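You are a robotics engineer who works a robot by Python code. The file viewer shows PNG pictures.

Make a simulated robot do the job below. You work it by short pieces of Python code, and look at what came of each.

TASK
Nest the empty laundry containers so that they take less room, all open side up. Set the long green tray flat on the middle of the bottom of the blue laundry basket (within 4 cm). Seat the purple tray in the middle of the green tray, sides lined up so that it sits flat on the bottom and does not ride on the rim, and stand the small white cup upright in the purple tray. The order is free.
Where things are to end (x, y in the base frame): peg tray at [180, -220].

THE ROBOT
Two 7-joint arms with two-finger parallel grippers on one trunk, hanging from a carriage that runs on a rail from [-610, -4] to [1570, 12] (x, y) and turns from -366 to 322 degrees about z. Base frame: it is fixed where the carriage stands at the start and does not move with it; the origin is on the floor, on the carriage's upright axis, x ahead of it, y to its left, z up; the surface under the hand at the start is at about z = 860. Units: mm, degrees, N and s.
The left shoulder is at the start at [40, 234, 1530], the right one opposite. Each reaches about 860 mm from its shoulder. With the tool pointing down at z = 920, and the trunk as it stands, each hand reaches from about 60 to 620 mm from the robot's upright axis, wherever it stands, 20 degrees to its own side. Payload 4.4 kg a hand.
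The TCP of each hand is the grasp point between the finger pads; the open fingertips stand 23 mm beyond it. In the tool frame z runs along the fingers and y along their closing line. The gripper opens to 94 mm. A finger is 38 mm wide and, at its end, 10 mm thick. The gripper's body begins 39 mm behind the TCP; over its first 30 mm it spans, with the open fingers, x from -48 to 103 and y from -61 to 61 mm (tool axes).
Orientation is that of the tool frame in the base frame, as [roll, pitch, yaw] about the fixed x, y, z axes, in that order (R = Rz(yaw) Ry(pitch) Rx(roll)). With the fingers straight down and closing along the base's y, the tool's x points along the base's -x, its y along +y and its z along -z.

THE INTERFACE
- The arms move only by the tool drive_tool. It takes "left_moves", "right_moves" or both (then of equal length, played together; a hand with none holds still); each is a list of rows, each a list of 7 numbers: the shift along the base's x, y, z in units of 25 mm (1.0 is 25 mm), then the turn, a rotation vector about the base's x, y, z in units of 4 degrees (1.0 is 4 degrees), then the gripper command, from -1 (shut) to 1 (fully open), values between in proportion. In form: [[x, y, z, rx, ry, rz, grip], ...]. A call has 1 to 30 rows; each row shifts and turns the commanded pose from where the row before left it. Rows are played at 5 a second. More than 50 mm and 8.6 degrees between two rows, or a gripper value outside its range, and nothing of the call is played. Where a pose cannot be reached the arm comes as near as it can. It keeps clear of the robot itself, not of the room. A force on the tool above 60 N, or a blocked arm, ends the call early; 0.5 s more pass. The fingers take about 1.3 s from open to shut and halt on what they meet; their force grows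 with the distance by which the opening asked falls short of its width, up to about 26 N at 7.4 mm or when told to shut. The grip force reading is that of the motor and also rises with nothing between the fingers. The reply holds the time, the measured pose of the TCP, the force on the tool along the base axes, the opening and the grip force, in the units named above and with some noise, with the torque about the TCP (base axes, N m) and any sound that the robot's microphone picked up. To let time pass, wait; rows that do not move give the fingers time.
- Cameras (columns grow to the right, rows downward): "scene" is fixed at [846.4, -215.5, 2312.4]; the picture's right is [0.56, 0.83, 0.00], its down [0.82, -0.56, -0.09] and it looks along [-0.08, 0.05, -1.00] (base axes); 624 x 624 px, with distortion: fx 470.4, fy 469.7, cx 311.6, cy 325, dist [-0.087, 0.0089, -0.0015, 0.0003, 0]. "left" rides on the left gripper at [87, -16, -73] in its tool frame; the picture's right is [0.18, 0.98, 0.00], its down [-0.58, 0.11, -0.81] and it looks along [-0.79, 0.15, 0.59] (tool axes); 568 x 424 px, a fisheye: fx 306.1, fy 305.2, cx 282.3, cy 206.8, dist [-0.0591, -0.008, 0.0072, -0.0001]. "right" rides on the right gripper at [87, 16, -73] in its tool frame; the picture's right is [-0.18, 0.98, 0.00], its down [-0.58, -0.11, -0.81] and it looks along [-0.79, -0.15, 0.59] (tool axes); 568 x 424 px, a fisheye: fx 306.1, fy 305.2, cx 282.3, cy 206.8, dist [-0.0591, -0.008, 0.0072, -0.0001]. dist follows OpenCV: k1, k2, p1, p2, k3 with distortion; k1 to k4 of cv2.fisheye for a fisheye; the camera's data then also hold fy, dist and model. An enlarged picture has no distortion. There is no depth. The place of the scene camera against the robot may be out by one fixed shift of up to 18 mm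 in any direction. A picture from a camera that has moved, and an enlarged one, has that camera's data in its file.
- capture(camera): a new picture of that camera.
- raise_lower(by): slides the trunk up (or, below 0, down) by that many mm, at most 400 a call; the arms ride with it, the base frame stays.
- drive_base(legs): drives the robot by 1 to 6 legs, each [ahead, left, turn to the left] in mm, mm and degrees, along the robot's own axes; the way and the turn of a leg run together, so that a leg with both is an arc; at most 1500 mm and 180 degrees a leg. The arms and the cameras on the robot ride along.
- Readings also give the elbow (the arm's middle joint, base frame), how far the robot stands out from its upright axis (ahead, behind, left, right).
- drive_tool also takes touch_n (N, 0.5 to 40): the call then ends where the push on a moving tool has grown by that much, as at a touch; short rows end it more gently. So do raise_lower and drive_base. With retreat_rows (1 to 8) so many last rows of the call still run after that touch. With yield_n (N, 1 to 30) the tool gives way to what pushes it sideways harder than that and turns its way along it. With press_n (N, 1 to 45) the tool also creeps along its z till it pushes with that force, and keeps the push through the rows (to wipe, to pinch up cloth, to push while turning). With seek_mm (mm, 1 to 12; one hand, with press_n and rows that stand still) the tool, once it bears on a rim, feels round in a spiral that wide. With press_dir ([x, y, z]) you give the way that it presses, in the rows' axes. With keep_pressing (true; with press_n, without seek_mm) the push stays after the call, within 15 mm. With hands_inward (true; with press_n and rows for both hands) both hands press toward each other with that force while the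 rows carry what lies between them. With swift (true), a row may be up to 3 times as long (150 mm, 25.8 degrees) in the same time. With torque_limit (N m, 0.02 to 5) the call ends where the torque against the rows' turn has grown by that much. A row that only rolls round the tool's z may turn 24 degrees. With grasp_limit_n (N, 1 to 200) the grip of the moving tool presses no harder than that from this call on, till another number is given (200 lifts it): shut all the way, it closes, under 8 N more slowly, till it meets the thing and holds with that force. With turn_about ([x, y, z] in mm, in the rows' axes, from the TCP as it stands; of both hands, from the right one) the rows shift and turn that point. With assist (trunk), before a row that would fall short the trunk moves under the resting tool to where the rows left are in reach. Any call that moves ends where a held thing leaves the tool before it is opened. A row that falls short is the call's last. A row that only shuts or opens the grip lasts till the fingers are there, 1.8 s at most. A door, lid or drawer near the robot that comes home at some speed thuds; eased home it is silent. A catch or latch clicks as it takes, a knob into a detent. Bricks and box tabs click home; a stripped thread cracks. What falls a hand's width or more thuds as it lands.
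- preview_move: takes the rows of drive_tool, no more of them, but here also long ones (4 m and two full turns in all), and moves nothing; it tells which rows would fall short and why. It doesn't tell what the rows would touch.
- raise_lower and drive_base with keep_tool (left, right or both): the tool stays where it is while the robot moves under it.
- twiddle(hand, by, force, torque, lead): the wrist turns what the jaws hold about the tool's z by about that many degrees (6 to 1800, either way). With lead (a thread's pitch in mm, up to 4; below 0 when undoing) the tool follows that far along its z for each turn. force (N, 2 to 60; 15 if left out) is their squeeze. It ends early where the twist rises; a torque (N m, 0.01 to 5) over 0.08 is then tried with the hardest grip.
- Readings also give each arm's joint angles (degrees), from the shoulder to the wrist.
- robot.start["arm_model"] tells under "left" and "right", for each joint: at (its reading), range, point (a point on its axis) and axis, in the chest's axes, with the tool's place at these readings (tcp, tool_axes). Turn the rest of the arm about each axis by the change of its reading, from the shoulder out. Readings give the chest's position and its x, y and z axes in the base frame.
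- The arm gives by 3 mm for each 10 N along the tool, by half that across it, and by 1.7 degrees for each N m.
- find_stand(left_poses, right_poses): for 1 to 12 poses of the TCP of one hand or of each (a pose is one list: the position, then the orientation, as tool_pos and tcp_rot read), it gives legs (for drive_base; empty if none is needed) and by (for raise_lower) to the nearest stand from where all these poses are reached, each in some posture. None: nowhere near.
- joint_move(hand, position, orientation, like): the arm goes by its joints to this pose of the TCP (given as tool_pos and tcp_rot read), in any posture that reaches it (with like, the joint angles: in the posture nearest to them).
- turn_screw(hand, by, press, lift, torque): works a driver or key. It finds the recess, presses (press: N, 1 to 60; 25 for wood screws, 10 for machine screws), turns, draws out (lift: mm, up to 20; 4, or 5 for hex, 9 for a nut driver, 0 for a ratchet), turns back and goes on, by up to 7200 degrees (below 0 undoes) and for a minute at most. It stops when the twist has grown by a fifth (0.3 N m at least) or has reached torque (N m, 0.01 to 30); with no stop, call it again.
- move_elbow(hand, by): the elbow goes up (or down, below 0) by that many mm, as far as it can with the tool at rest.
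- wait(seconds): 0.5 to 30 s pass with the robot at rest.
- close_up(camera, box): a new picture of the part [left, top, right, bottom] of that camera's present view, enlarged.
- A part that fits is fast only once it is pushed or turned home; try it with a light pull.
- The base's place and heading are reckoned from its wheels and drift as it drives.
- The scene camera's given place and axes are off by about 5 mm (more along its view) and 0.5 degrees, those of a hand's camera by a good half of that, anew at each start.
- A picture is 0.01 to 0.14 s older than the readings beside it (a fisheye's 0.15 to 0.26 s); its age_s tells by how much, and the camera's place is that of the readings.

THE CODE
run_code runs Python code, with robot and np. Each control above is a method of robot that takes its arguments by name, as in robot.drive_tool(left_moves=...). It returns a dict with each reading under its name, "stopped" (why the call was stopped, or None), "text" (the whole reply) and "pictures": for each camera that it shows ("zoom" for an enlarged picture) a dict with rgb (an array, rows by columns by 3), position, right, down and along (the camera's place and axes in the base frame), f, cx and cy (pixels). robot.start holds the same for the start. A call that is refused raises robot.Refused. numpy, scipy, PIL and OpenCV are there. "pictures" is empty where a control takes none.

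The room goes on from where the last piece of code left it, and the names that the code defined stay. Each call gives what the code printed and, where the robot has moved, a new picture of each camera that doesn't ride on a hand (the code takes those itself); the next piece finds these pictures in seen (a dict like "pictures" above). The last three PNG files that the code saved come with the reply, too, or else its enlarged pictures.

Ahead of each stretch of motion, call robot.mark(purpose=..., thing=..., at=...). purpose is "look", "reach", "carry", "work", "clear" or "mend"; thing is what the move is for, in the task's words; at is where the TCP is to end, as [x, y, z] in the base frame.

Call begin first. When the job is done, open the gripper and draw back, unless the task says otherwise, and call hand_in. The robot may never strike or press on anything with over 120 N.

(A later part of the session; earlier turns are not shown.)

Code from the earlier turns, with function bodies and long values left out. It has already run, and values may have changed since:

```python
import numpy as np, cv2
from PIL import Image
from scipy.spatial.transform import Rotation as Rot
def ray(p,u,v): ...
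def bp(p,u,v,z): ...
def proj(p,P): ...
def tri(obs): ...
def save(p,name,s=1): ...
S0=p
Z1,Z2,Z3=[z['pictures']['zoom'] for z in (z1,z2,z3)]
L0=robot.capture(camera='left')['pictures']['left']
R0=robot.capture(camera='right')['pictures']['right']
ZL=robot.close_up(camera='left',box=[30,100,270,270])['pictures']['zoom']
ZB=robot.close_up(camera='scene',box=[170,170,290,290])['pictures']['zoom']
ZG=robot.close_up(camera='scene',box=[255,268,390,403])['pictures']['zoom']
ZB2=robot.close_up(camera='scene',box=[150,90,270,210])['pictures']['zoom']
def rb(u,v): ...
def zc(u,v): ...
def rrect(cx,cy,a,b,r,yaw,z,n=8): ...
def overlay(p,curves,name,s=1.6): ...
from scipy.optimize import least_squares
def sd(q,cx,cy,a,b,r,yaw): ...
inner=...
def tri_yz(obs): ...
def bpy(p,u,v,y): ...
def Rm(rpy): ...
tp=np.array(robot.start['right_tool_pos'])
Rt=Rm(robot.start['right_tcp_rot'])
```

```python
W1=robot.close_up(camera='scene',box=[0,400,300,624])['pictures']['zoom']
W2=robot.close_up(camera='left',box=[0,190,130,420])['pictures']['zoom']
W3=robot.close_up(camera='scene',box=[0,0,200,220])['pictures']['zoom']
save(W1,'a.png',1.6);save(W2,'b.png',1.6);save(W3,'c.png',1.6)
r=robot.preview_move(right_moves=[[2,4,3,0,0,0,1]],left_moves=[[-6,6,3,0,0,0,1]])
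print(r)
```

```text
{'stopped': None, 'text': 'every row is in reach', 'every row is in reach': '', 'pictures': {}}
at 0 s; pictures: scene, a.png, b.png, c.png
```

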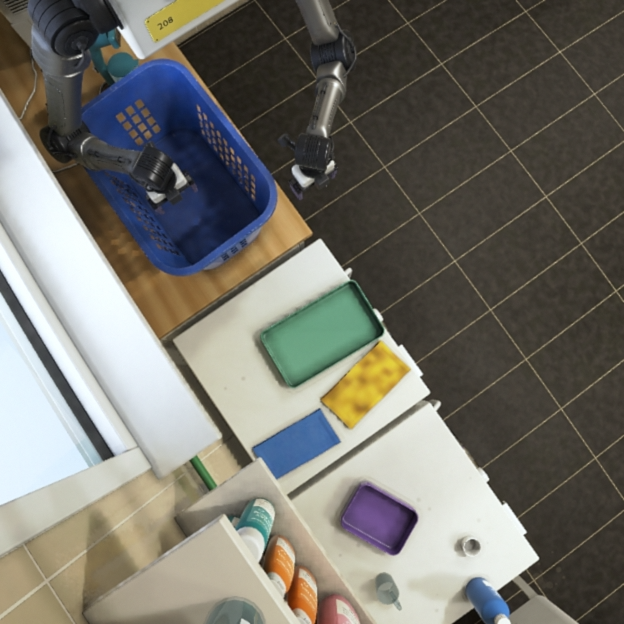

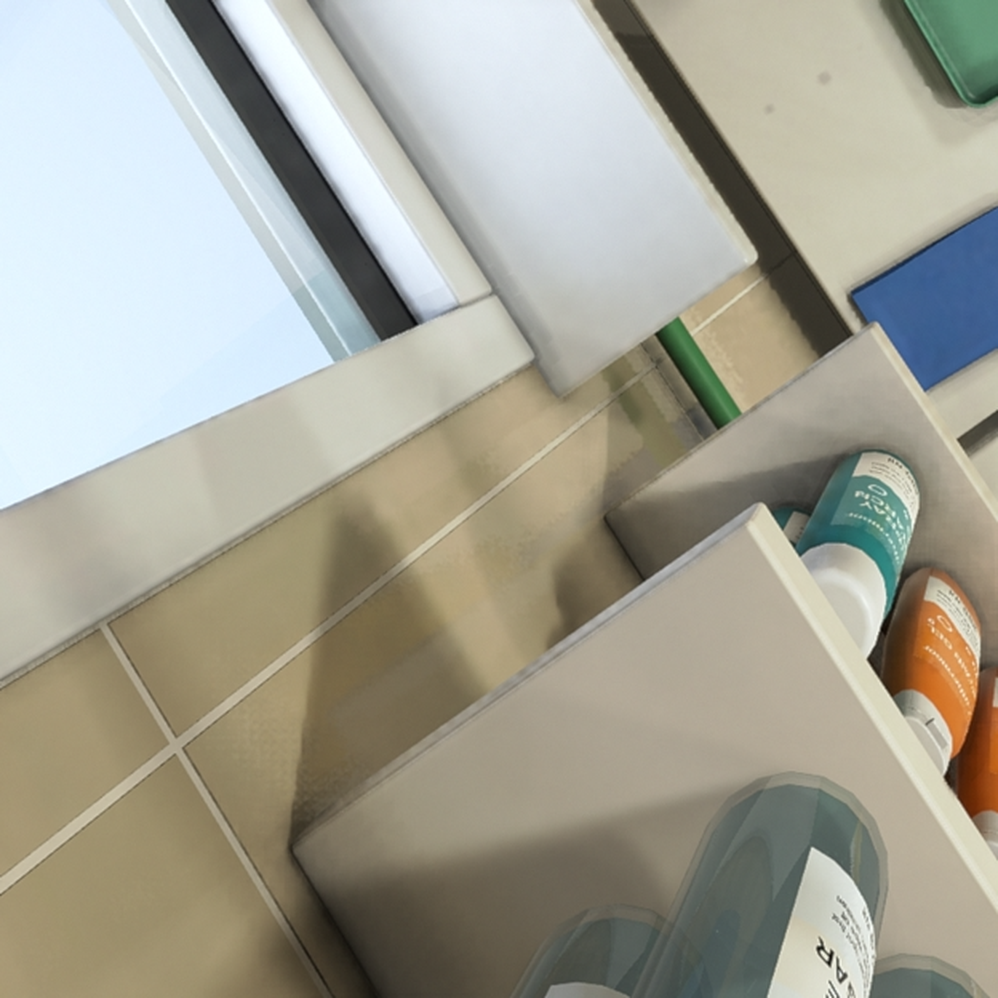

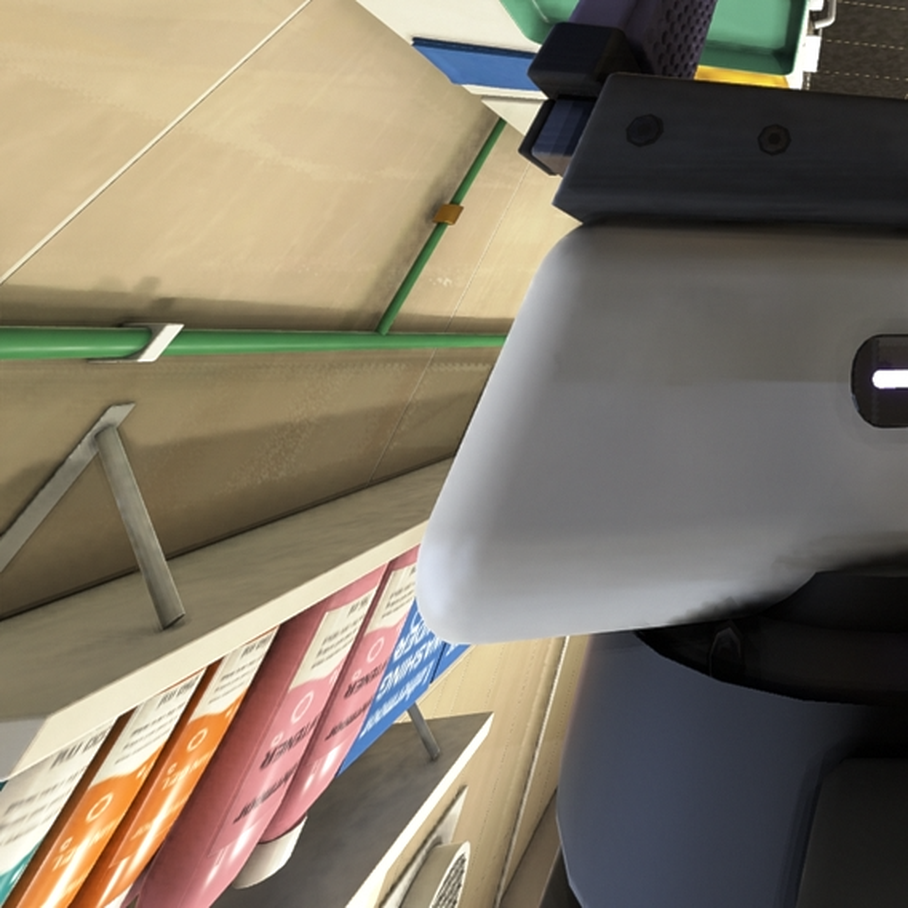

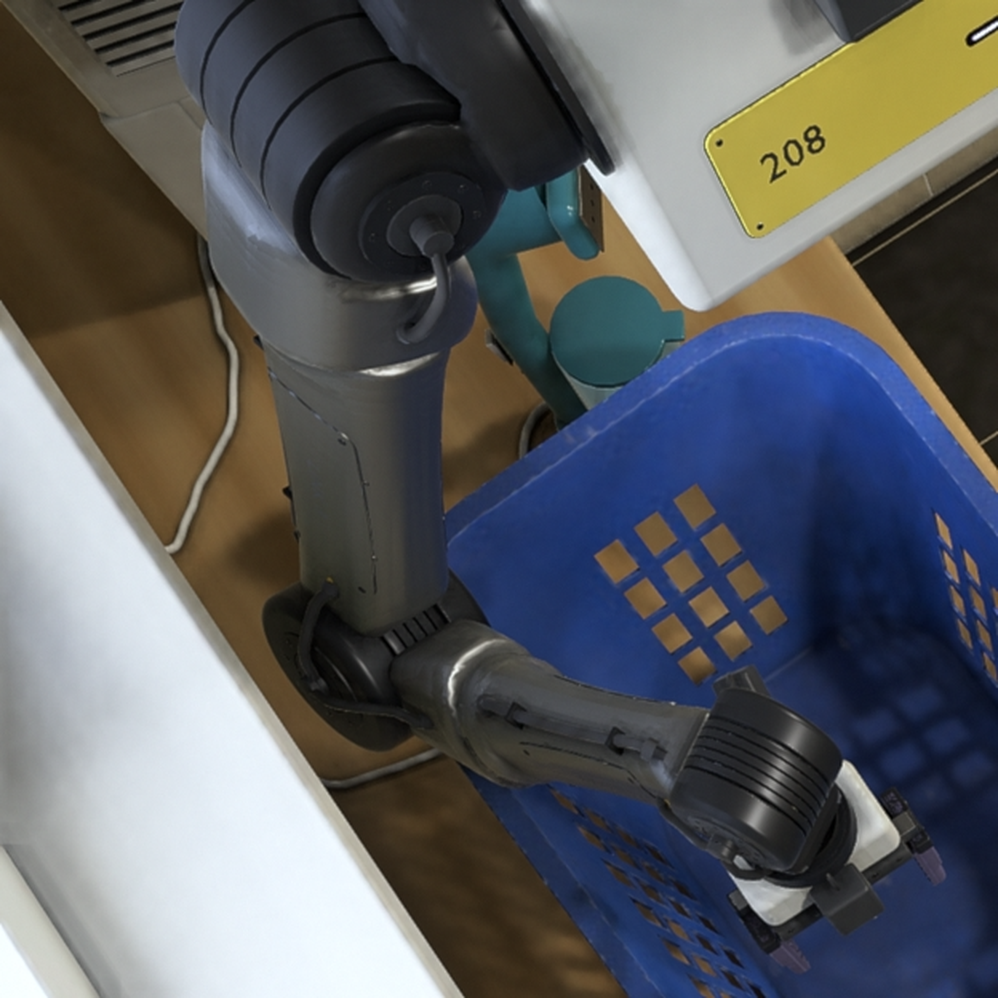

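```python
def tri_xy(obs):
    A=np.zeros((2,2));b=np.zeros(2)
    for p,u,v in obs:
        o,d=ray(p,u,v);o=o[:2];d=d[:2]/np.linalg.norm(d[:2]);M=np.eye(2)-np.outer(d,d);A+=M;b+=M@o
    return np.linalg.solve(A,b)
print('joint',tri_xy([(W1,178/1.6,743/1.6),(W2,150/1.6,143/1.6)]))
print('shelf front top',tri_yz([(W1,940/1.6,415/1.6),(W2,275/1.6,626/1.6)]))
print('shelf front bottom',tri_yz([(W1,940/1.6,415/1.6),(W2,275/1.6,597/1.6)]))
print('shelf2 front',tri_yz([(W1,900/1.6,700/1.6),(W2,430/1.6,805/1.6)]))
W4=robot.close_up(camera='left',box=[0,330,130,424])['pictures']['zoom']
W5=robot.close_up(camera='right',box=[0,230,130,424])['pictures']['zoom']
save(W4,'a.png',1.6);save(W5,'b.png',1.6)
print(robot.find_stand(left_poses=[[685,-125,885,180,0,90],[180,-317,885,180,0,180]]))
```

```text
joint [ 877.3 -593.3]
shelf front top [-387.8 1420.9]
shelf front bottom [-392.  1399.5]
shelf2 front [-388.7 1769.2]
{'stopped': None, 'text': 'legs: [[67.8, 0.5, 0.0], [0.0, 0.0, -60.0]]\nby: -200.0', 'legs': [[67.8, 0.5, 0.0], [0.0, 0.0, -60.0]], 'by': -200.0, 'pictures': {}}
at 0 s; pictures: scene, a.png, b.png
```

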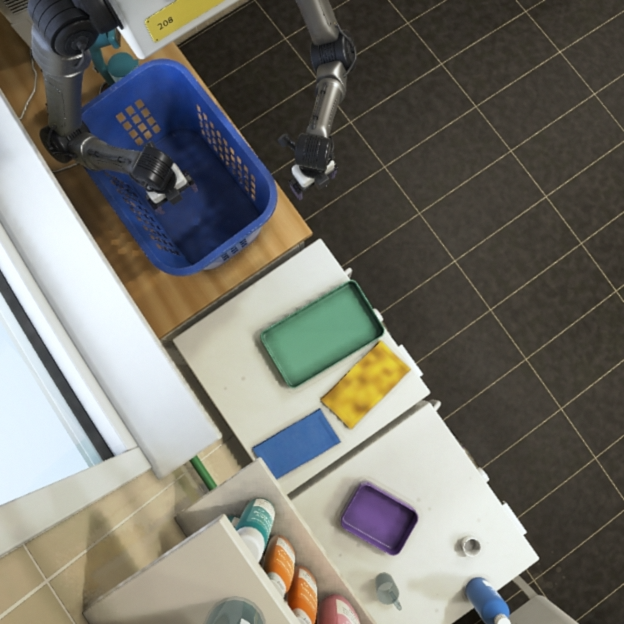

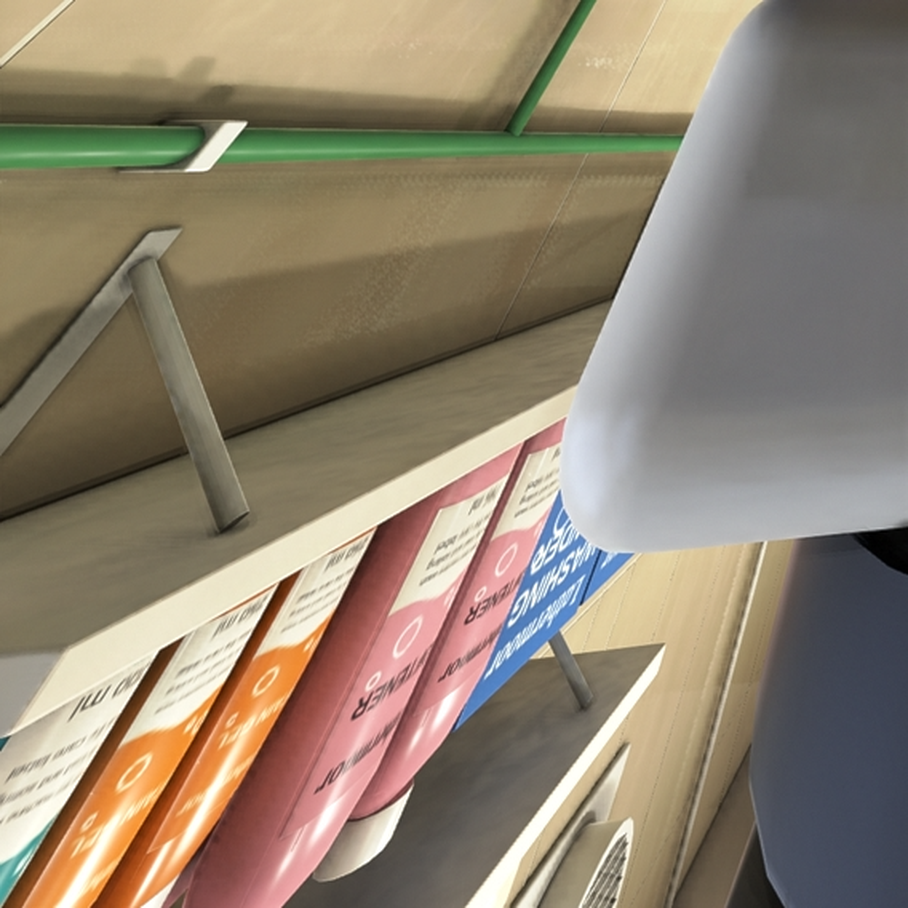

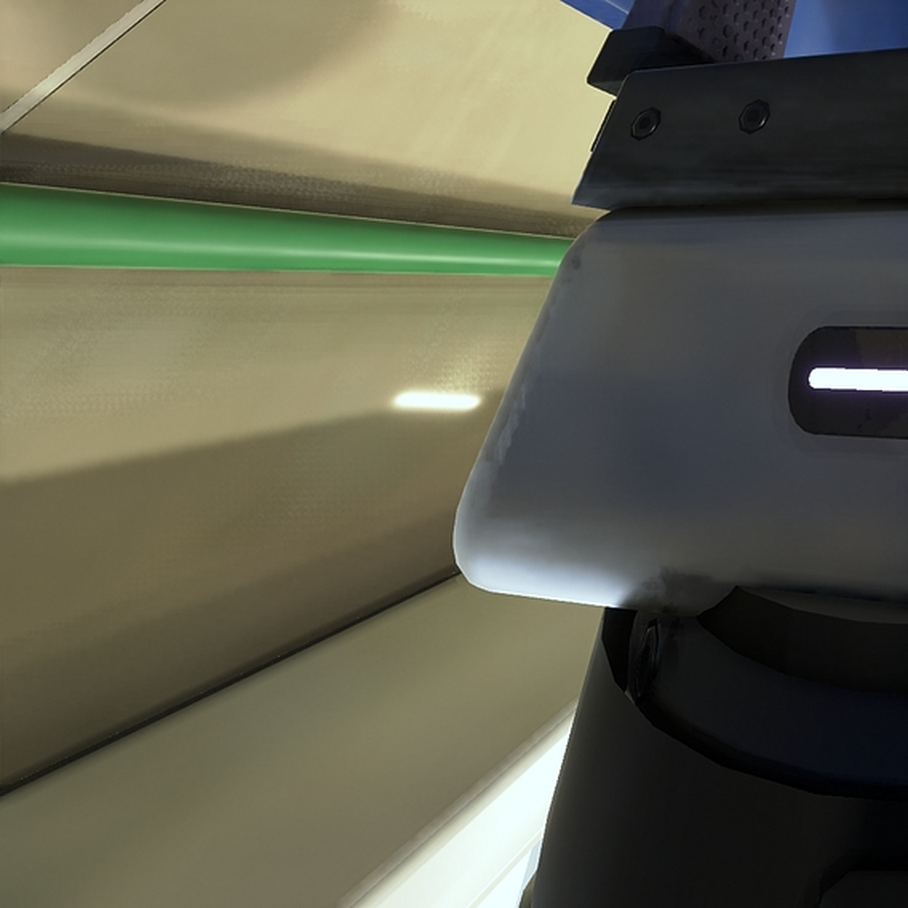

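```python
AM=robot.start['arm_model']
def fk(hand,q):
    m=AM[hand]; R=np.eye(3); t=np.zeros(3); pts=[]; axs=[]
    for i in range(7):
        a=np.array(m['axis'][i],float);a/=np.linalg.norm(a); c=np.array(m['point'][i],float)
        pts.append(R@c+t); axs.append(R@a)
        Ri=Rot.from_rotvec(a*np.radians(q[i]-m['at'][i])).as_matrix()
        t=R@(c-Ri@c)+t; R=R@Ri
    return np.array(pts),np.array(axs),R@np.array(m['tcp'])+t,R@np.array(m['tool_axes']).T
def Rz(d): return Rot.from_euler('z',d,degrees=True).as_matrix()
def down(yaw): return Rz(yaw)@np.diag([-1.,1,-1])   # yaw 0 = start orientation
def ik(hand,q0,P,Rw,chest,hd,it=40):
    Rc=Rz(hd); p=Rc.T@(np.array(P,float)-chest); Rt=Rc.T@Rw; q=np.array(q0,float); rg=np.array(AM[hand]['range'])
    for _ in range(it):
        pts,axs,t,R=fk(hand,q)
        e=np.r_[p-t,200*Rot.from_matrix(Rt@R.T).as_rotvec()]
        if np.linalg.norm(e)<0.05: break
        J=np.r_[np.cross(axs,t-pts).T,200*axs.T]
        dq=np.degrees(J.T@np.linalg.solve(J@J.T+25*np.eye(6),e))
        at=((q<=rg[:,0])&(dq<0))|((q>=rg[:,1])&(dq>0))
        if at.any():
            J[:,at]=0; dq=np.degrees(J.T@np.linalg.solve(J@J.T+25*np.eye(6),e))
        q=np.clip(q+dq*min(1,8/np.abs(dq).max()),rg[:,0],rg[:,1])
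    return q,np.linalg.norm(e)
BK=dict(cx=180,cy=-220,yaw=2.6,z=1120)
def env_pts():
    rim=np.r_[rrect(BK['cx'],BK['cy'],271,176,80,BK['yaw'],BK['z']),rrect(BK['cx'],BK['cy'],293,198,100,BK['yaw'],BK['z'])]
    xs=np.arange(-400,856,10.); sill=np.r_[np.c_[xs,xs*0-439,xs*0+1330],np.c_[xs,xs*0-439,xs*0+1355],np.c_[xs,xs*0-470,xs*0+1330]]
    xs=np.arange(935,1750,10.); sh=np.r_[np.c_[xs,xs*0-390,xs*0+1400],np.c_[xs,xs*0-390,xs*0+1440]]
    zs=np.arange(860,1120,10.); bot=np.c_[zs*0+1694,zs*0-183,zs]
    return dict(rim=rim,sill=sill,shelf=sh,bottle=bot)
def segd(E,a,b):
    d=b-a; s=np.clip((E-a)@d/(d@d),0,1); return np.linalg.norm(E-a-s[:,None]*d,axis=1).min()
def clear(hand,q,chest,hd):
    pts,axs,t,R=fk(hand,q); W=lambda v:Rz(hd)@v+chest
    S,E,Wr,T=W(pts[1]),W(pts[3]),W(pts[5]),W(t-R[:,2]*60)
    out={}
    for k,P in env_pts().items():
        out[k]=round(min(segd(P,S,E)-55,segd(P,E,Wr)-45,np.linalg.norm(P-E,axis=1).min()-72,segd(P,Wr,T)-65)-(40 if k=='bottle' else 0))
    return E,out
def sim(hand,q,way,chest,hd,n=6,show=True):
    for (P0,y0),(P1,y1) in zip(way[:-1],way[1:]):
        worst={}
        for s in np.linspace(0,1,n+1)[1:]:
            q,e=ik(hand,q,np.array(P0)*(1-s)+np.array(P1)*s,down(y0*(1-s)+y1*s),chest,hd)
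            E,c=clear(hand,q,chest,hd)
            for k in c: worst[k]=min(worst.get(k,9999),c[k])
        if show: print(P1,y1,'err %.1f'%e,q.round(),'elbow',E.round(),worst)
    return q
qr=sim('right',robot.start['right_joint angles'],[((275,-260,1149),0),((255,-140,1155),0)],np.array([0,0,1530.]),0)
ql=sim('left',robot.start['left_joint angles'],[((444,63,1125),0),((240,310,1150),0)],np.array([0,0,1530.]),0)
for X,hd in [(0,0),(200,0),(450,0),(720,0),(720,-20),(720,-45),(720,-60),(720,-75),(720,-90)]:
    print(X,hd,clear('right',qr,np.array([X,0,1570.]),hd),clear('left',ql,np.array([X,0,1570.]),hd)[1])
for X in (680,720):
    sim('right',qr,[((X-140,-255,1195),-90),((670,-140,1060),-90),((685,-125,882),-93),((670,-150,1100),-93),((590,-230,1190),-75),((380,-300,1190),-25),((183,-303,1185),2.6),((183,-303,1030),2.6),((183,-303,882),2.6)],np.array([X,0,1570.]),-90)
```

```text
(255, -140, 1155) 0 err 0.0 [   8.   31.  -48.  137.   30. -115.   64.] elbow [ 108. -409. 1204.] {'rim': 8, 'sill': 26, 'shelf': 621, 'bottle': 1322}
(240, 310, 1150) 0 err 0.0 [-18.  52. -14. 139.  41. -97.  45.] elbow [  -6.  525. 1296.] {'rim': 75, 'sill': 480, 'shelf': 664, 'bottle': 1213}
0 0 (array([ 107.6, -409.3, 1244.4]), {'rim': 53, 'sill': 12, 'shelf': 661, 'bottle': 1342}) {'rim': 289, 'sill': 652, 'shelf': 923, 'bottle': 1437}
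200 0 (array([ 307.6, -409.3, 1244.4]), {'rim': 52, 'sill': 12, 'shelf': 478, 'bottle': 1143}) {'rim': 289, 'sill': 652, 'shelf': 794, 'bottle': 1250}
450 0 (array([ 557.6, -409.3, 1244.4]), {'rim': 92, 'sill': 12, 'shelf': 277, 'bottle': 895}) {'rim': 386, 'sill': 652, 'shelf': 678, 'bottle': 1022}
720 0 (array([ 827.6, -409.3, 1244.4]), {'rim': 310, 'sill': 12, 'shelf': 89, 'bottle': 630}) {'rim': 554, 'sill': 652, 'shelf': 606, 'bottle': 790}
720 -20 (array([ 681.1, -421.4, 1244.4]), {'rim': 184, 'sill': 3, 'shelf': 113, 'bottle': 691}) {'rim': 594, 'sill': 614, 'shelf': 536, 'bottle': 661}
720 -45 (array([ 506.7, -365.5, 1244.4]), {'rim': 59, 'sill': 41, 'shelf': 114, 'bottle': 804}) {'rim': 606, 'sill': 488, 'shelf': 377, 'bottle': 540}
720 -60 (array([ 419.3, -297.8, 1244.4]), {'rim': 57, 'sill': 83, 'shelf': 170, 'bottle': 879}) {'rim': 591, 'sill': 400, 'shelf': 276, 'bottle': 511}
720 -75 (array([ 352.5, -209.8, 1244.4]), {'rim': 86, 'sill': 91, 'shelf': 242, 'bottle': 953}) {'rim': 559, 'sill': 304, 'shelf': 178, 'bottle': 501}
720 -90 (array([ 310.7, -107.6, 1244.4]), {'rim': 71, 'sill': 119, 'shelf': 317, 'bottle': 1021}) {'rim': 505, 'sill': 203, 'shelf': 93, 'bottle': 425}
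(670, -140, 1060) -90 err 0.0 [ -3.  18. -70. 116.   4. -99.  72.] elbow [ 361.  -35. 1204.] {'rim': 12, 'sill': 138, 'shelf': 332, 'bottle': 920}
(685, -125, 882) -93 err 0.0 [ -3.  10. -71.  78.   0. -68.  74.] elbow [ 411.  -31. 1196.] {'rim': 1, 'sill': 266, 'shelf': 354, 'bottle': 906}
(670, -150, 1100) -93 err 0.0 [  -2.   16.  -68.  122.    4. -106.   73.] elbow [ 368.  -39. 1202.] {'rim': 5, 'sill': 232, 'shelf': 318, 'bottle': 908}
(590, -230, 1190) -75 err 0.0 [  14.   28.  -62.  136.   28. -115.   61.] elbow [ 297. -139. 1240.] {'rim': 14, 'sill': 144, 'shelf': 311, 'bottle': 935}
(380, -300, 1190) -25 err 0.0 [ 22.  66. -57. 132.  51. -82.  -4.] elbow [ 113. -121. 1415.] {'rim': 65, 'sill': 74, 'shelf': 346, 'bottle': 1044}
(183, -303, 1185) 2.6 err 0.0 [ 19.  89. -58. 114.  70. -55. -61.] elbow [  72.  -66. 1543.] {'rim': 91, 'sill': 71, 'shelf': 532, 'bottle': 1243}
(183, -303, 1030) 2.6 err 0.0 [ 14.  71. -63.  93.  61. -46. -65.] elbow [ 102.  -91. 1427.] {'rim': 28, 'sill': 71, 'shelf': 560, 'bottle': 1243}
(183, -303, 882) 2.6 err 0.0 [ 15.  49. -66.  58.  66. -36. -83.] elbow [ 181. -121. 1316.] {'rim': 28, 'sill': 147, 'shelf': 560, 'bottle': 1243}
(670, -140, 1060) -90 err 0.0 [ -4.  23. -67. 120.   5. -97.  70.] elbow [ 364.  -25. 1215.] {'rim': 23, 'sill': 138, 'shelf': 314, 'bottle': 920}
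(685, -125, 882) -93 err 0.0 [ -5.  15. -69.  82.   1. -67.  72.] elbow [ 417.  -22. 1201.] {'rim': 8, 'sill': 266, 'shelf': 354, 'bottle': 906}
(670, -150, 1100) -93 err 0.0 [  -4.   22.  -65.  126.    6. -104.   72.] elbow [ 370.  -30. 1213.] {'rim': 12, 'sill': 232, 'shelf': 318, 'bottle': 908}
(590, -230, 1190) -75 err 0.0 [   9.   33.  -55.  139.   28. -113.   55.] elbow [ 305. -108. 1248.] {'rim': 25, 'sill': 144, 'shelf': 311, 'bottle': 935}
(380, -300, 1190) -25 err 0.0 [ 14.  71. -48. 130.  54. -79. -11.] elbow [ 139.  -95. 1435.] {'rim': 65, 'sill': 74, 'shelf': 346, 'bottle': 1044}
(183, -303, 1185) 2.6 err 0.0 [  9.  91. -50. 109.  75. -51. -69.] elbow [ 111.  -63. 1557.] {'rim': 91, 'sill': 71, 'shelf': 529, 'bottle': 1206}
(183, -303, 1030) 2.6 err 0.0 [  7.  71. -53.  87.  66. -47. -75.] elbow [ 141.  -78. 1425.] {'rim': 28, 'sill': 71, 'shelf': 529, 'bottle': 1206}
(183, -303, 882) 2.6 err 0.0 [ 12.  47. -55.  50.  71. -38. -97.] elbow [ 228. -114. 1307.] {'rim': 28, 'sill': 147, 'shelf': 529, 'bottle': 1206}
at 0 s; pictures: none, as the robot has not moved
```

```python
for tgt in [(290,-90,1185),(300,-50,1180),(320,-60,1180),(300,0,1180)]:
    print('---',tgt)
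    qr=sim('right',robot.start['right_joint angles'],[((275,-260,1149),0),(tgt,0)],np.array([0,0,1530.]),0,n=12)
    print([ (hd,clear('right',qr,np.array([X,0,1530.]),hd)[1]['rim'],clear('right',qr,np.array([X,0,1530.]),hd)[1]['sill']) for X,hd in [(0,0),(200,0),(620,0),(620,-20),(620,-35),(620,-50),(620,-65),(620,-80),(620,-90)]])
qr=sim('right',robot.start['right_joint angles'],[((275,-260,1149),0),((300,-50,1180),0)],np.array([0,0,1530.]),0,n=12)
for X in (620,):
    sim('right',qr,[((X-50,-300,1270),-90),((670,-170,1100),-90),((685,-125,882),-93),((670,-150,1100),-93),((590,-230,1190),-75),((380,-300,1190),-25),((183,-303,1185),2.6),((183,-303,1030),2.6),((183,-303,882),2.6)],np.array([X,0,1620.]),-90)
print(robot.preview_move(right_moves=[[1,8.4,1.24,0,0,0,1]],left_moves=[[-8.2,9.9,2.2,0,0,0,1]])['text'])
```

```text
--- (290, -90, 1185)
(290, -90, 1185) 0 err 0.0 [  27.   28.  -62.  133.   41. -115.   79.] elbow [ 210. -385. 1231.] {'rim': 10, 'sill': 15, 'shelf': 615, 'bottle': 1309}
[(0, 39, 38), (0, 39, 38), (0, 304, 38), (-20, 186, 5), (-35, 100, 6), (-50, 43, 29), (-65, 44, 59), (-80, 90, 73), (-90, 71, 84)]
--- (300, -50, 1180)
(300, -50, 1180) 0 err 0.0 [  30.   22.  -65.  127.   40. -115.   81.] elbow [ 230. -348. 1226.] {'rim': 10, 'sill': 20, 'shelf': 615, 'bottle': 1301}
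[(0, 44, 66), (0, 35, 66), (0, 317, 66), (-20, 203, 25), (-35, 116, 21), (-50, 47, 38), (-65, 37, 62), (-80, 76, 70), (-90, 87, 74)]
--- (320, -60, 1180)
(320, -60, 1180) 0 err 0.0 [  29.   22.  -61.  125.   40. -115.   76.] elbow [ 227. -351. 1226.] {'rim': 10, 'sill': 21, 'shelf': 613, 'bottle': 1281}
[(0, 42, 64), (0, 35, 64), (0, 315, 64), (-20, 201, 24), (-35, 114, 20), (-50, 45, 37), (-65, 38, 59), (-80, 77, 48), (-90, 81, 54)]
--- (300, 0, 1180)
(300, 0, 1180) 0 err 0.0 [  33.   15.  -69.  122.   40. -115.   84.] elbow [ 251. -302. 1226.] {'rim': 10, 'sill': 22, 'shelf': 616, 'bottle': 1306}
[(0, 56, 100), (0, 34, 100), (0, 330, 101), (-20, 227, 51), (-35, 143, 39), (-50, 67, 45), (-65, 35, 62), (-80, 66, 79), (-90, 99, 74)]
(300, -50, 1180) 0 err 0.0 [  30.   22.  -65.  127.   40. -115.   81.] elbow [ 230. -348. 1226.] {'rim': 10, 'sill': 20, 'shelf': 615, 'bottle': 1301}
(670, -170, 1100) -90 err 0.0 [ 15.  11. -85. 105.  16. -96.  86.] elbow [ 344. -140. 1260.] {'rim': 96, 'sill': 96, 'shelf': 290, 'bottle': 920}
(685, -125, 882) -93 err 0.0 [  8.  -3. -89.  53.   9. -56.  86.] elbow [ 434.  -91. 1251.] {'rim': 32, 'sill': 231, 'shelf': 324, 'bottle': 906}
(670, -150, 1100) -93 err 0.0 [ 12.  11. -85. 107.  13. -96.  90.] elbow [ 344. -123. 1256.] {'rim': 32, 'sill': 232, 'shelf': 318, 'bottle': 908}
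(590, -230, 1190) -75 err 0.0 [  25.   23.  -80.  124.   30. -104.   72.] elbow [ 269. -198. 1300.] {'rim': 100, 'sill': 144, 'shelf': 311, 'bottle': 935}
(380, -300, 1190) -25 err 0.0 [ 40.  57. -85. 127.  46. -77.   8.] elbow [  87. -189. 1446.] {'rim': 65, 'sill': 74, 'shelf': 346, 'bottle': 1044}
(183, -303, 1185) 2.6 err 0.0 [ 43.  80. -89. 115.  59. -54. -48.] elbow [  22. -105. 1551.] {'rim': 91, 'sill': 71, 'shelf': 532, 'bottle': 1254}
(183, -303, 1030) 2.6 err 0.0 [ 34.  63. -93.  90.  54. -39. -48.] elbow [  66. -148. 1455.] {'rim': 28, 'sill': 71, 'shelf': 621, 'bottle': 1316}
(183, -303, 882) 2.6 err 0.0 [ 27.  40. -95.  48.  75. -24. -73.] elbow [ 169. -175. 1344.] {'rim': 28, 'sill': 147, 'shelf': 621, 'bottle': 1316}
every row is in reach
at 0 s; pictures: scene
```

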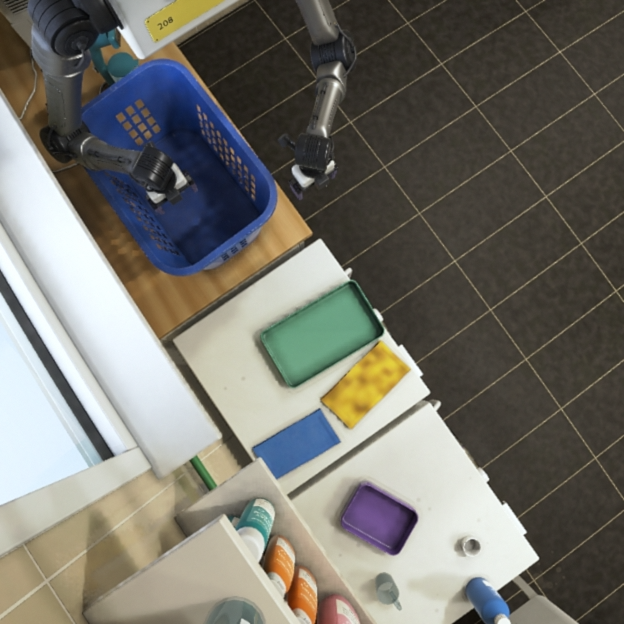

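```python
ST=dict(robot.start)
def upd(r):
    for k,v in r.items(): ST[k]=v
    return r
def pose(h): return np.array(ST[h+'_tool_pos'],float),Rm(ST[h+'_tcp_rot'])
def yaw_of(R): return np.degrees(np.arctan2(-R[1,0],-R[0,0]))
def gcmd(mm): return float(np.clip(mm/47.-1,-1,1))
GR={'left':1.0,'right':1.0}
def dense(h,way,rad=60):
    P0,R0_=pose(h)
    V=[np.r_[P0,0,0,0,GR[h]]]
    for P,R,g in way:
        R=R0_ if R is None else (down(R) if np.isscalar(R) else R)
        V.append(np.r_[P,np.degrees(Rot.from_matrix(R@R0_.T).as_rotvec()),V[-1][6] if g is None else g])
    V=np.array(V); pts=[V[0]]
    for i in range(1,len(V)-1):
        la=np.linalg.norm(V[i,:3]-V[i-1,:3]); lb=np.linalg.norm(V[i+1,:3]-V[i,:3])
        a=V[i]+(V[i-1]-V[i])*min(.5,rad/max(la,1e-6)); b=V[i]+(V[i+1]-V[i])*min(.5,rad/max(lb,1e-6))
        for s in np.linspace(0,1,12): pts.append((1-s)**2*a+2*s*(1-s)*V[i]+s*s*b)
    pts.append(V[-1]); return np.array(pts)
def cost(D,v,w):
    d=np.diff(D,axis=0); return np.r_[0,np.cumsum(np.maximum(np.maximum(np.linalg.norm(d[:,:3],axis=1)/v,np.linalg.norm(d[:,3:6],axis=1)/w),1e-6))]
def plan(right=None,left=None,v=40,w=7,rad=60,ease=2,nmin=1):
    Ds={h:dense(h,wy,rad) for h,wy in (('right',right),('left',left)) if wy}
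    Cs={h:cost(D,v,w) for h,D in Ds.items()}
    N=max(nmin,int(np.ceil(max(c[-1] for c in Cs.values())+ease)))
    k=np.arange(N); sp=np.minimum(1,np.minimum(k+1,N-k)/(ease+1)); s=np.r_[0,np.cumsum(sp)]/sp.sum()
    out={}
    for h,D in Ds.items():
        X=np.stack([np.interp(s*Cs[h][-1],Cs[h],D[:,j]) for j in range(7)],1)
        Rs=Rot.from_rotvec(np.radians(X[:,3:6]))
        out[h+'_moves']=[[float(x) for x in np.r_[(X[i+1,:3]-X[i,:3])/25,np.degrees((Rs[i+1]*Rs[i].inv()).as_rotvec())/4,X[i+1,6]]] for i in range(N)]
    return out
def show(r,hs=('left','right')):
    print('t',r.get('clock'),'stopped:',r['stopped'],'| base',r.get('robot x, y, heading'),'chest',r.get('chest position'))
    for h in hs:
        if h+'_tool_pos' in r: print(' ',h,r[h+'_tool_pos'],r[h+'_tcp_rot'],'F',r[h+'_ft_force'],'T',r[h+'_wrist_torque'],'gap',r[h+'_finger_gap'],r[h+'_gripper_force'],'\n     q',r[h+'_joint angles'],'elbow',r[h+'_elbow'])
    extra=[l for l in r['text'].split('\n') if not l.startswith(('left_','right_','clock','chest','robot x','stands','trunk tr'))]
    if extra: print('  ',extra)
def run(m,**kw):
    r=upd(robot.drive_tool(**m,**kw))
    for h in ('left','right'):
        if h+'_moves' in m: GR[h]=m[h+'_moves'][-1][6]
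    show(r); return r
def clr():
    ch=np.array(ST['chest position']); hd=ST['robot x, y, heading'][2]
    for h in ('left','right'): print('  clear',h,clear(h,ST[h+'_joint angles'],ch,hd)[1])
m=plan(right=[((285,-170,1165),0,None),((300,-10,1182),0,gcmd(60))],left=[((240,310,1170),0,None)],v=35)
print(len(m['right_moves']),robot.preview_move(**m)['text'])
robot.mark(purpose='reach',thing='long green tray',at=[300,-10,1182])
r=run(m); clr(); print(r['stands out'])
```

```text
12 every row is in reach
t 3.5 stopped: None | base [-2.5, -1.5, -0.1] chest [0.0, 0.2, 1530.4]
  left [240.1, 310.1, 1171.1] [-179.9, 0.0, 180.0] F [-0.2, 0.9, 0.8] T [0.0, 0.0, 0.01] gap 93.8 0.1 
     q [1.8, 71.2, -41.1, 142.0, 47.7, -83.4, 61.9] elbow [65.3, 582.3, 1388.7]
  right [301.7, -10.7, 1179.7] [179.9, 0.0, 179.8] F [0.3, -0.1, -0.2] T [0.0, -0.01, -0.01] gap 59.8 0.2 
     q [37.2, 18.0, -72.9, 122.9, 44.3, -111.2, 88.2] elbow [267.8, -321.4, 1245.8]
   ["left joints allow a turn about the tool's z of: [240.0, -140.0]", "right joints allow a turn about the tool's z of: [90.0, -310.0]"]
  clear left {'rim': 282, 'sill': 641, 'shelf': 924, 'bottle': 1435}
  clear right {'rim': 55, 'sill': 73, 'shelf': 616, 'bottle': 1304}
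[361.0, 94.0, 658.0, 393.0]
at 4 s; pictures: scene
```

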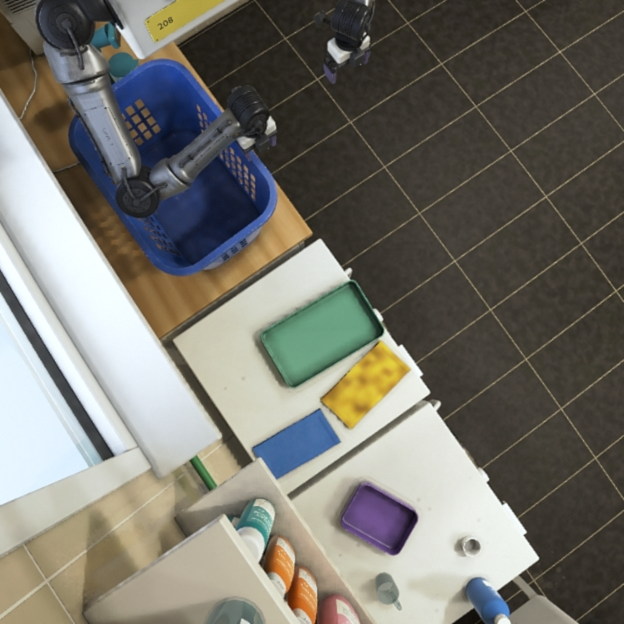

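```python
ZE=robot.close_up(camera='scene',box=[60,100,200,240])['pictures']['zoom']
R1=robot.capture(camera='right')['pictures']['right']
q=ST['right_joint angles']; pts,axs,t,R=fk('right',q); ch=np.array(ST['chest position'])
E=pts[3]+ch; a=axs[3]; print(E,a*100,t+ch)
def cyl(E,a,r,hl):
    u=np.cross(a,[0,0,1.]);u/=np.linalg.norm(u);v=np.cross(a,u);th=np.linspace(0,2*np.pi,60)
    c=np.outer(np.cos(th),u)*r+np.outer(np.sin(th),v)*r
    return np.r_[E+c+a*hl,E+c-a*hl]
C=cyl(E,a,55,48); print(C.min(0),C.max(0))
rr=np.hypot(C[:,0],C[:,1]); print('dist to sill',np.hypot(np.maximum(439-rr,0),np.maximum(1330-C[:,2],0)).min())
overlay(ZE,[C],'a.png')
W6=robot.close_up(camera='right',box=[0,230,130,424])['pictures']['zoom']
xs=np.arange(300,856,10.)
overlay(W6,[np.c_[xs,xs*0-439,xs*0+1330],np.c_[xs,xs*0-439,xs*0+1355],np.c_[xs,xs*0-593,xs*0+1330]],'b.png')
overlay(R1,[rrect(180,-220,271,176,80,2.6,1120),rrect(780,-131,170,99,18,86.7,893)],'c.png')
```

```text
[ 268.3 -321.4 1244.9] [ 70.6 -28.   65. ] [ 301.4  -10.7 1180.2]
[ 195.4 -387.6 1171.9] [ 341.1 -255.2 1317.9]
dist to sill 16.755622274671335
at 4 s; pictures: a.png, b.png, c.png
```

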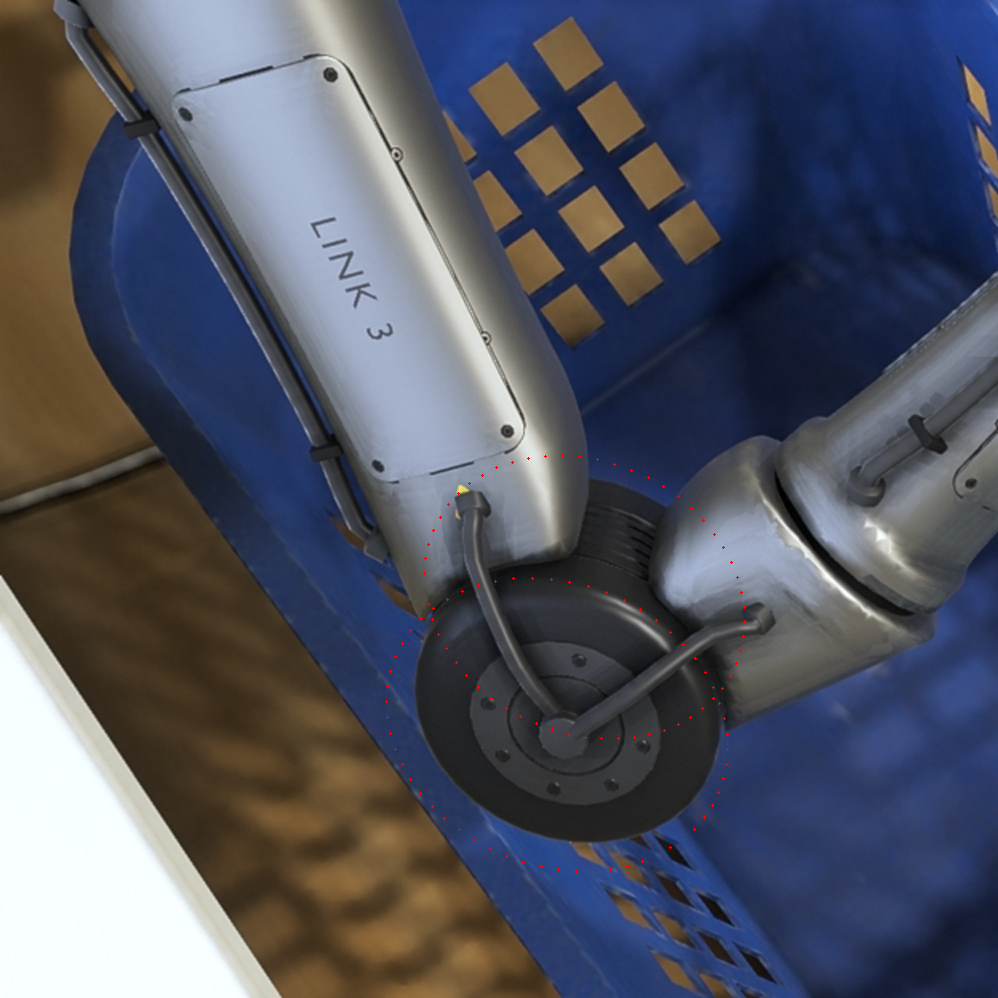

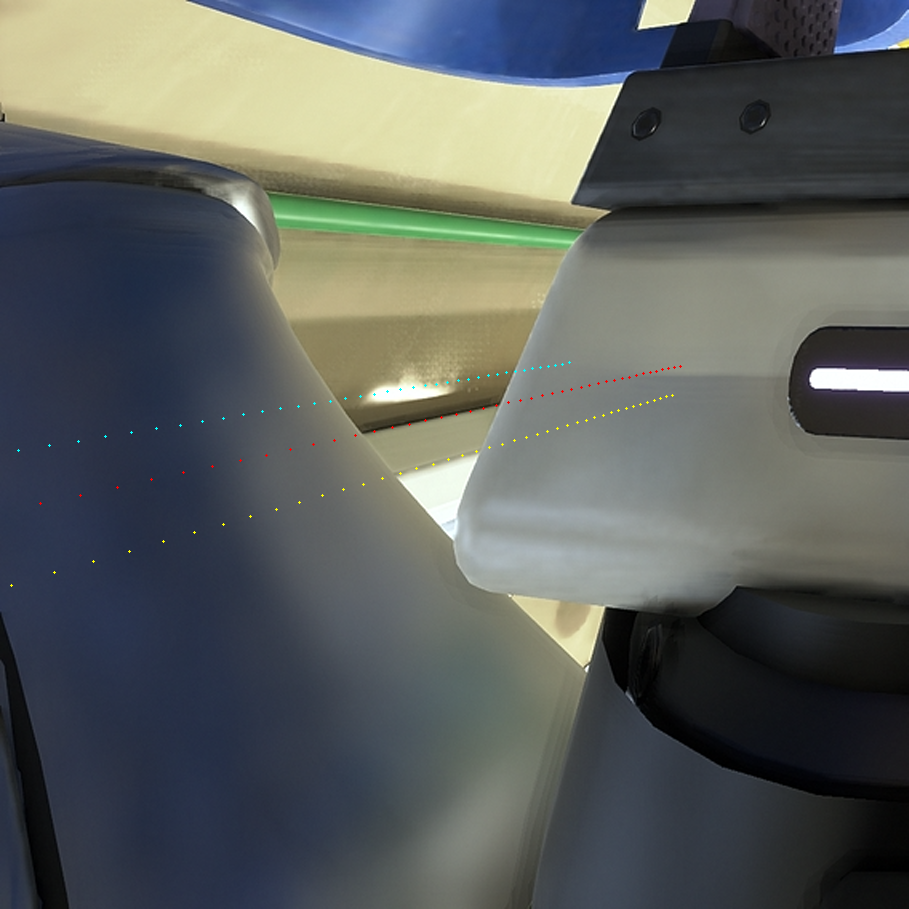

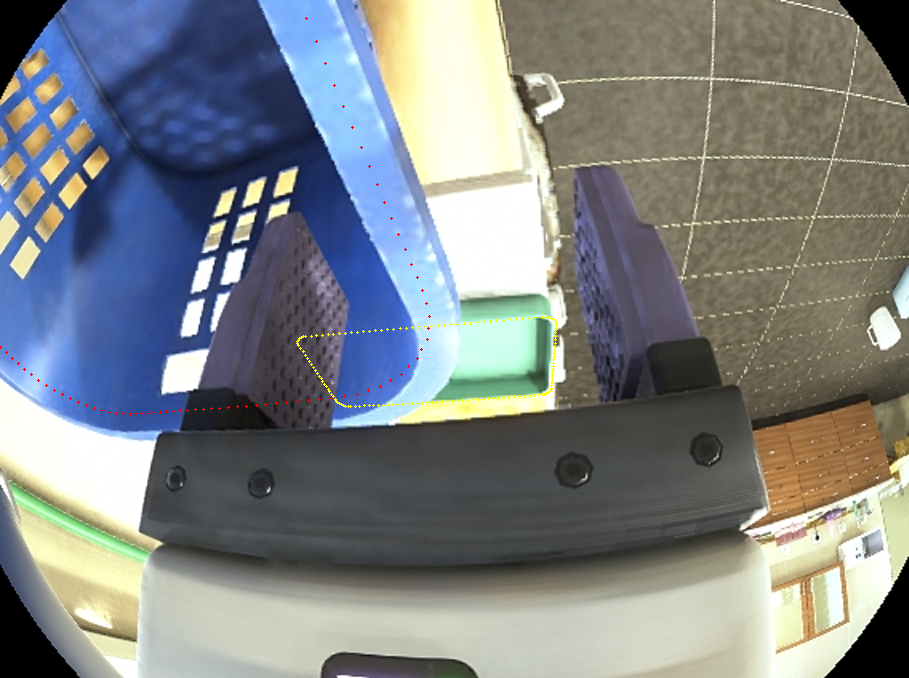

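```python
save(R1['rgb'][0:290,0:300],'a.png',3.4)
S1=robot.close_up(camera='scene',box=[60,45,290,285])['pictures']['zoom']
overlay(S1,[rrect(180,-220,271,176,80,2.6,1120),rrect(180,-220,232,138,45,2.6,855)],'b.png')
overlay(R0,[rrect(180,-220,271,176,80,2.6,1120),rrect(180,-220,232,138,45,2.6,855)],'c.png')
def r1(u,v): return (R1,u/1.6,v/1.6)
print(tri([rb(468,332),r1(219,193)]),tri([rb(676,306),r1(298,167)]),tri([rb(690,360),r1(294,191)]))
```

```text
(array([ 416.8, -257.9,  905.8]), [2.6, 2.6]) (array([ 413.1, -168.4,  906.7]), [2.3, 2.3]) (array([ 421.3, -168.6,  933.1]), [1.5, 1.5])
at 4 s; pictures: a.png, b.png, c.png
```

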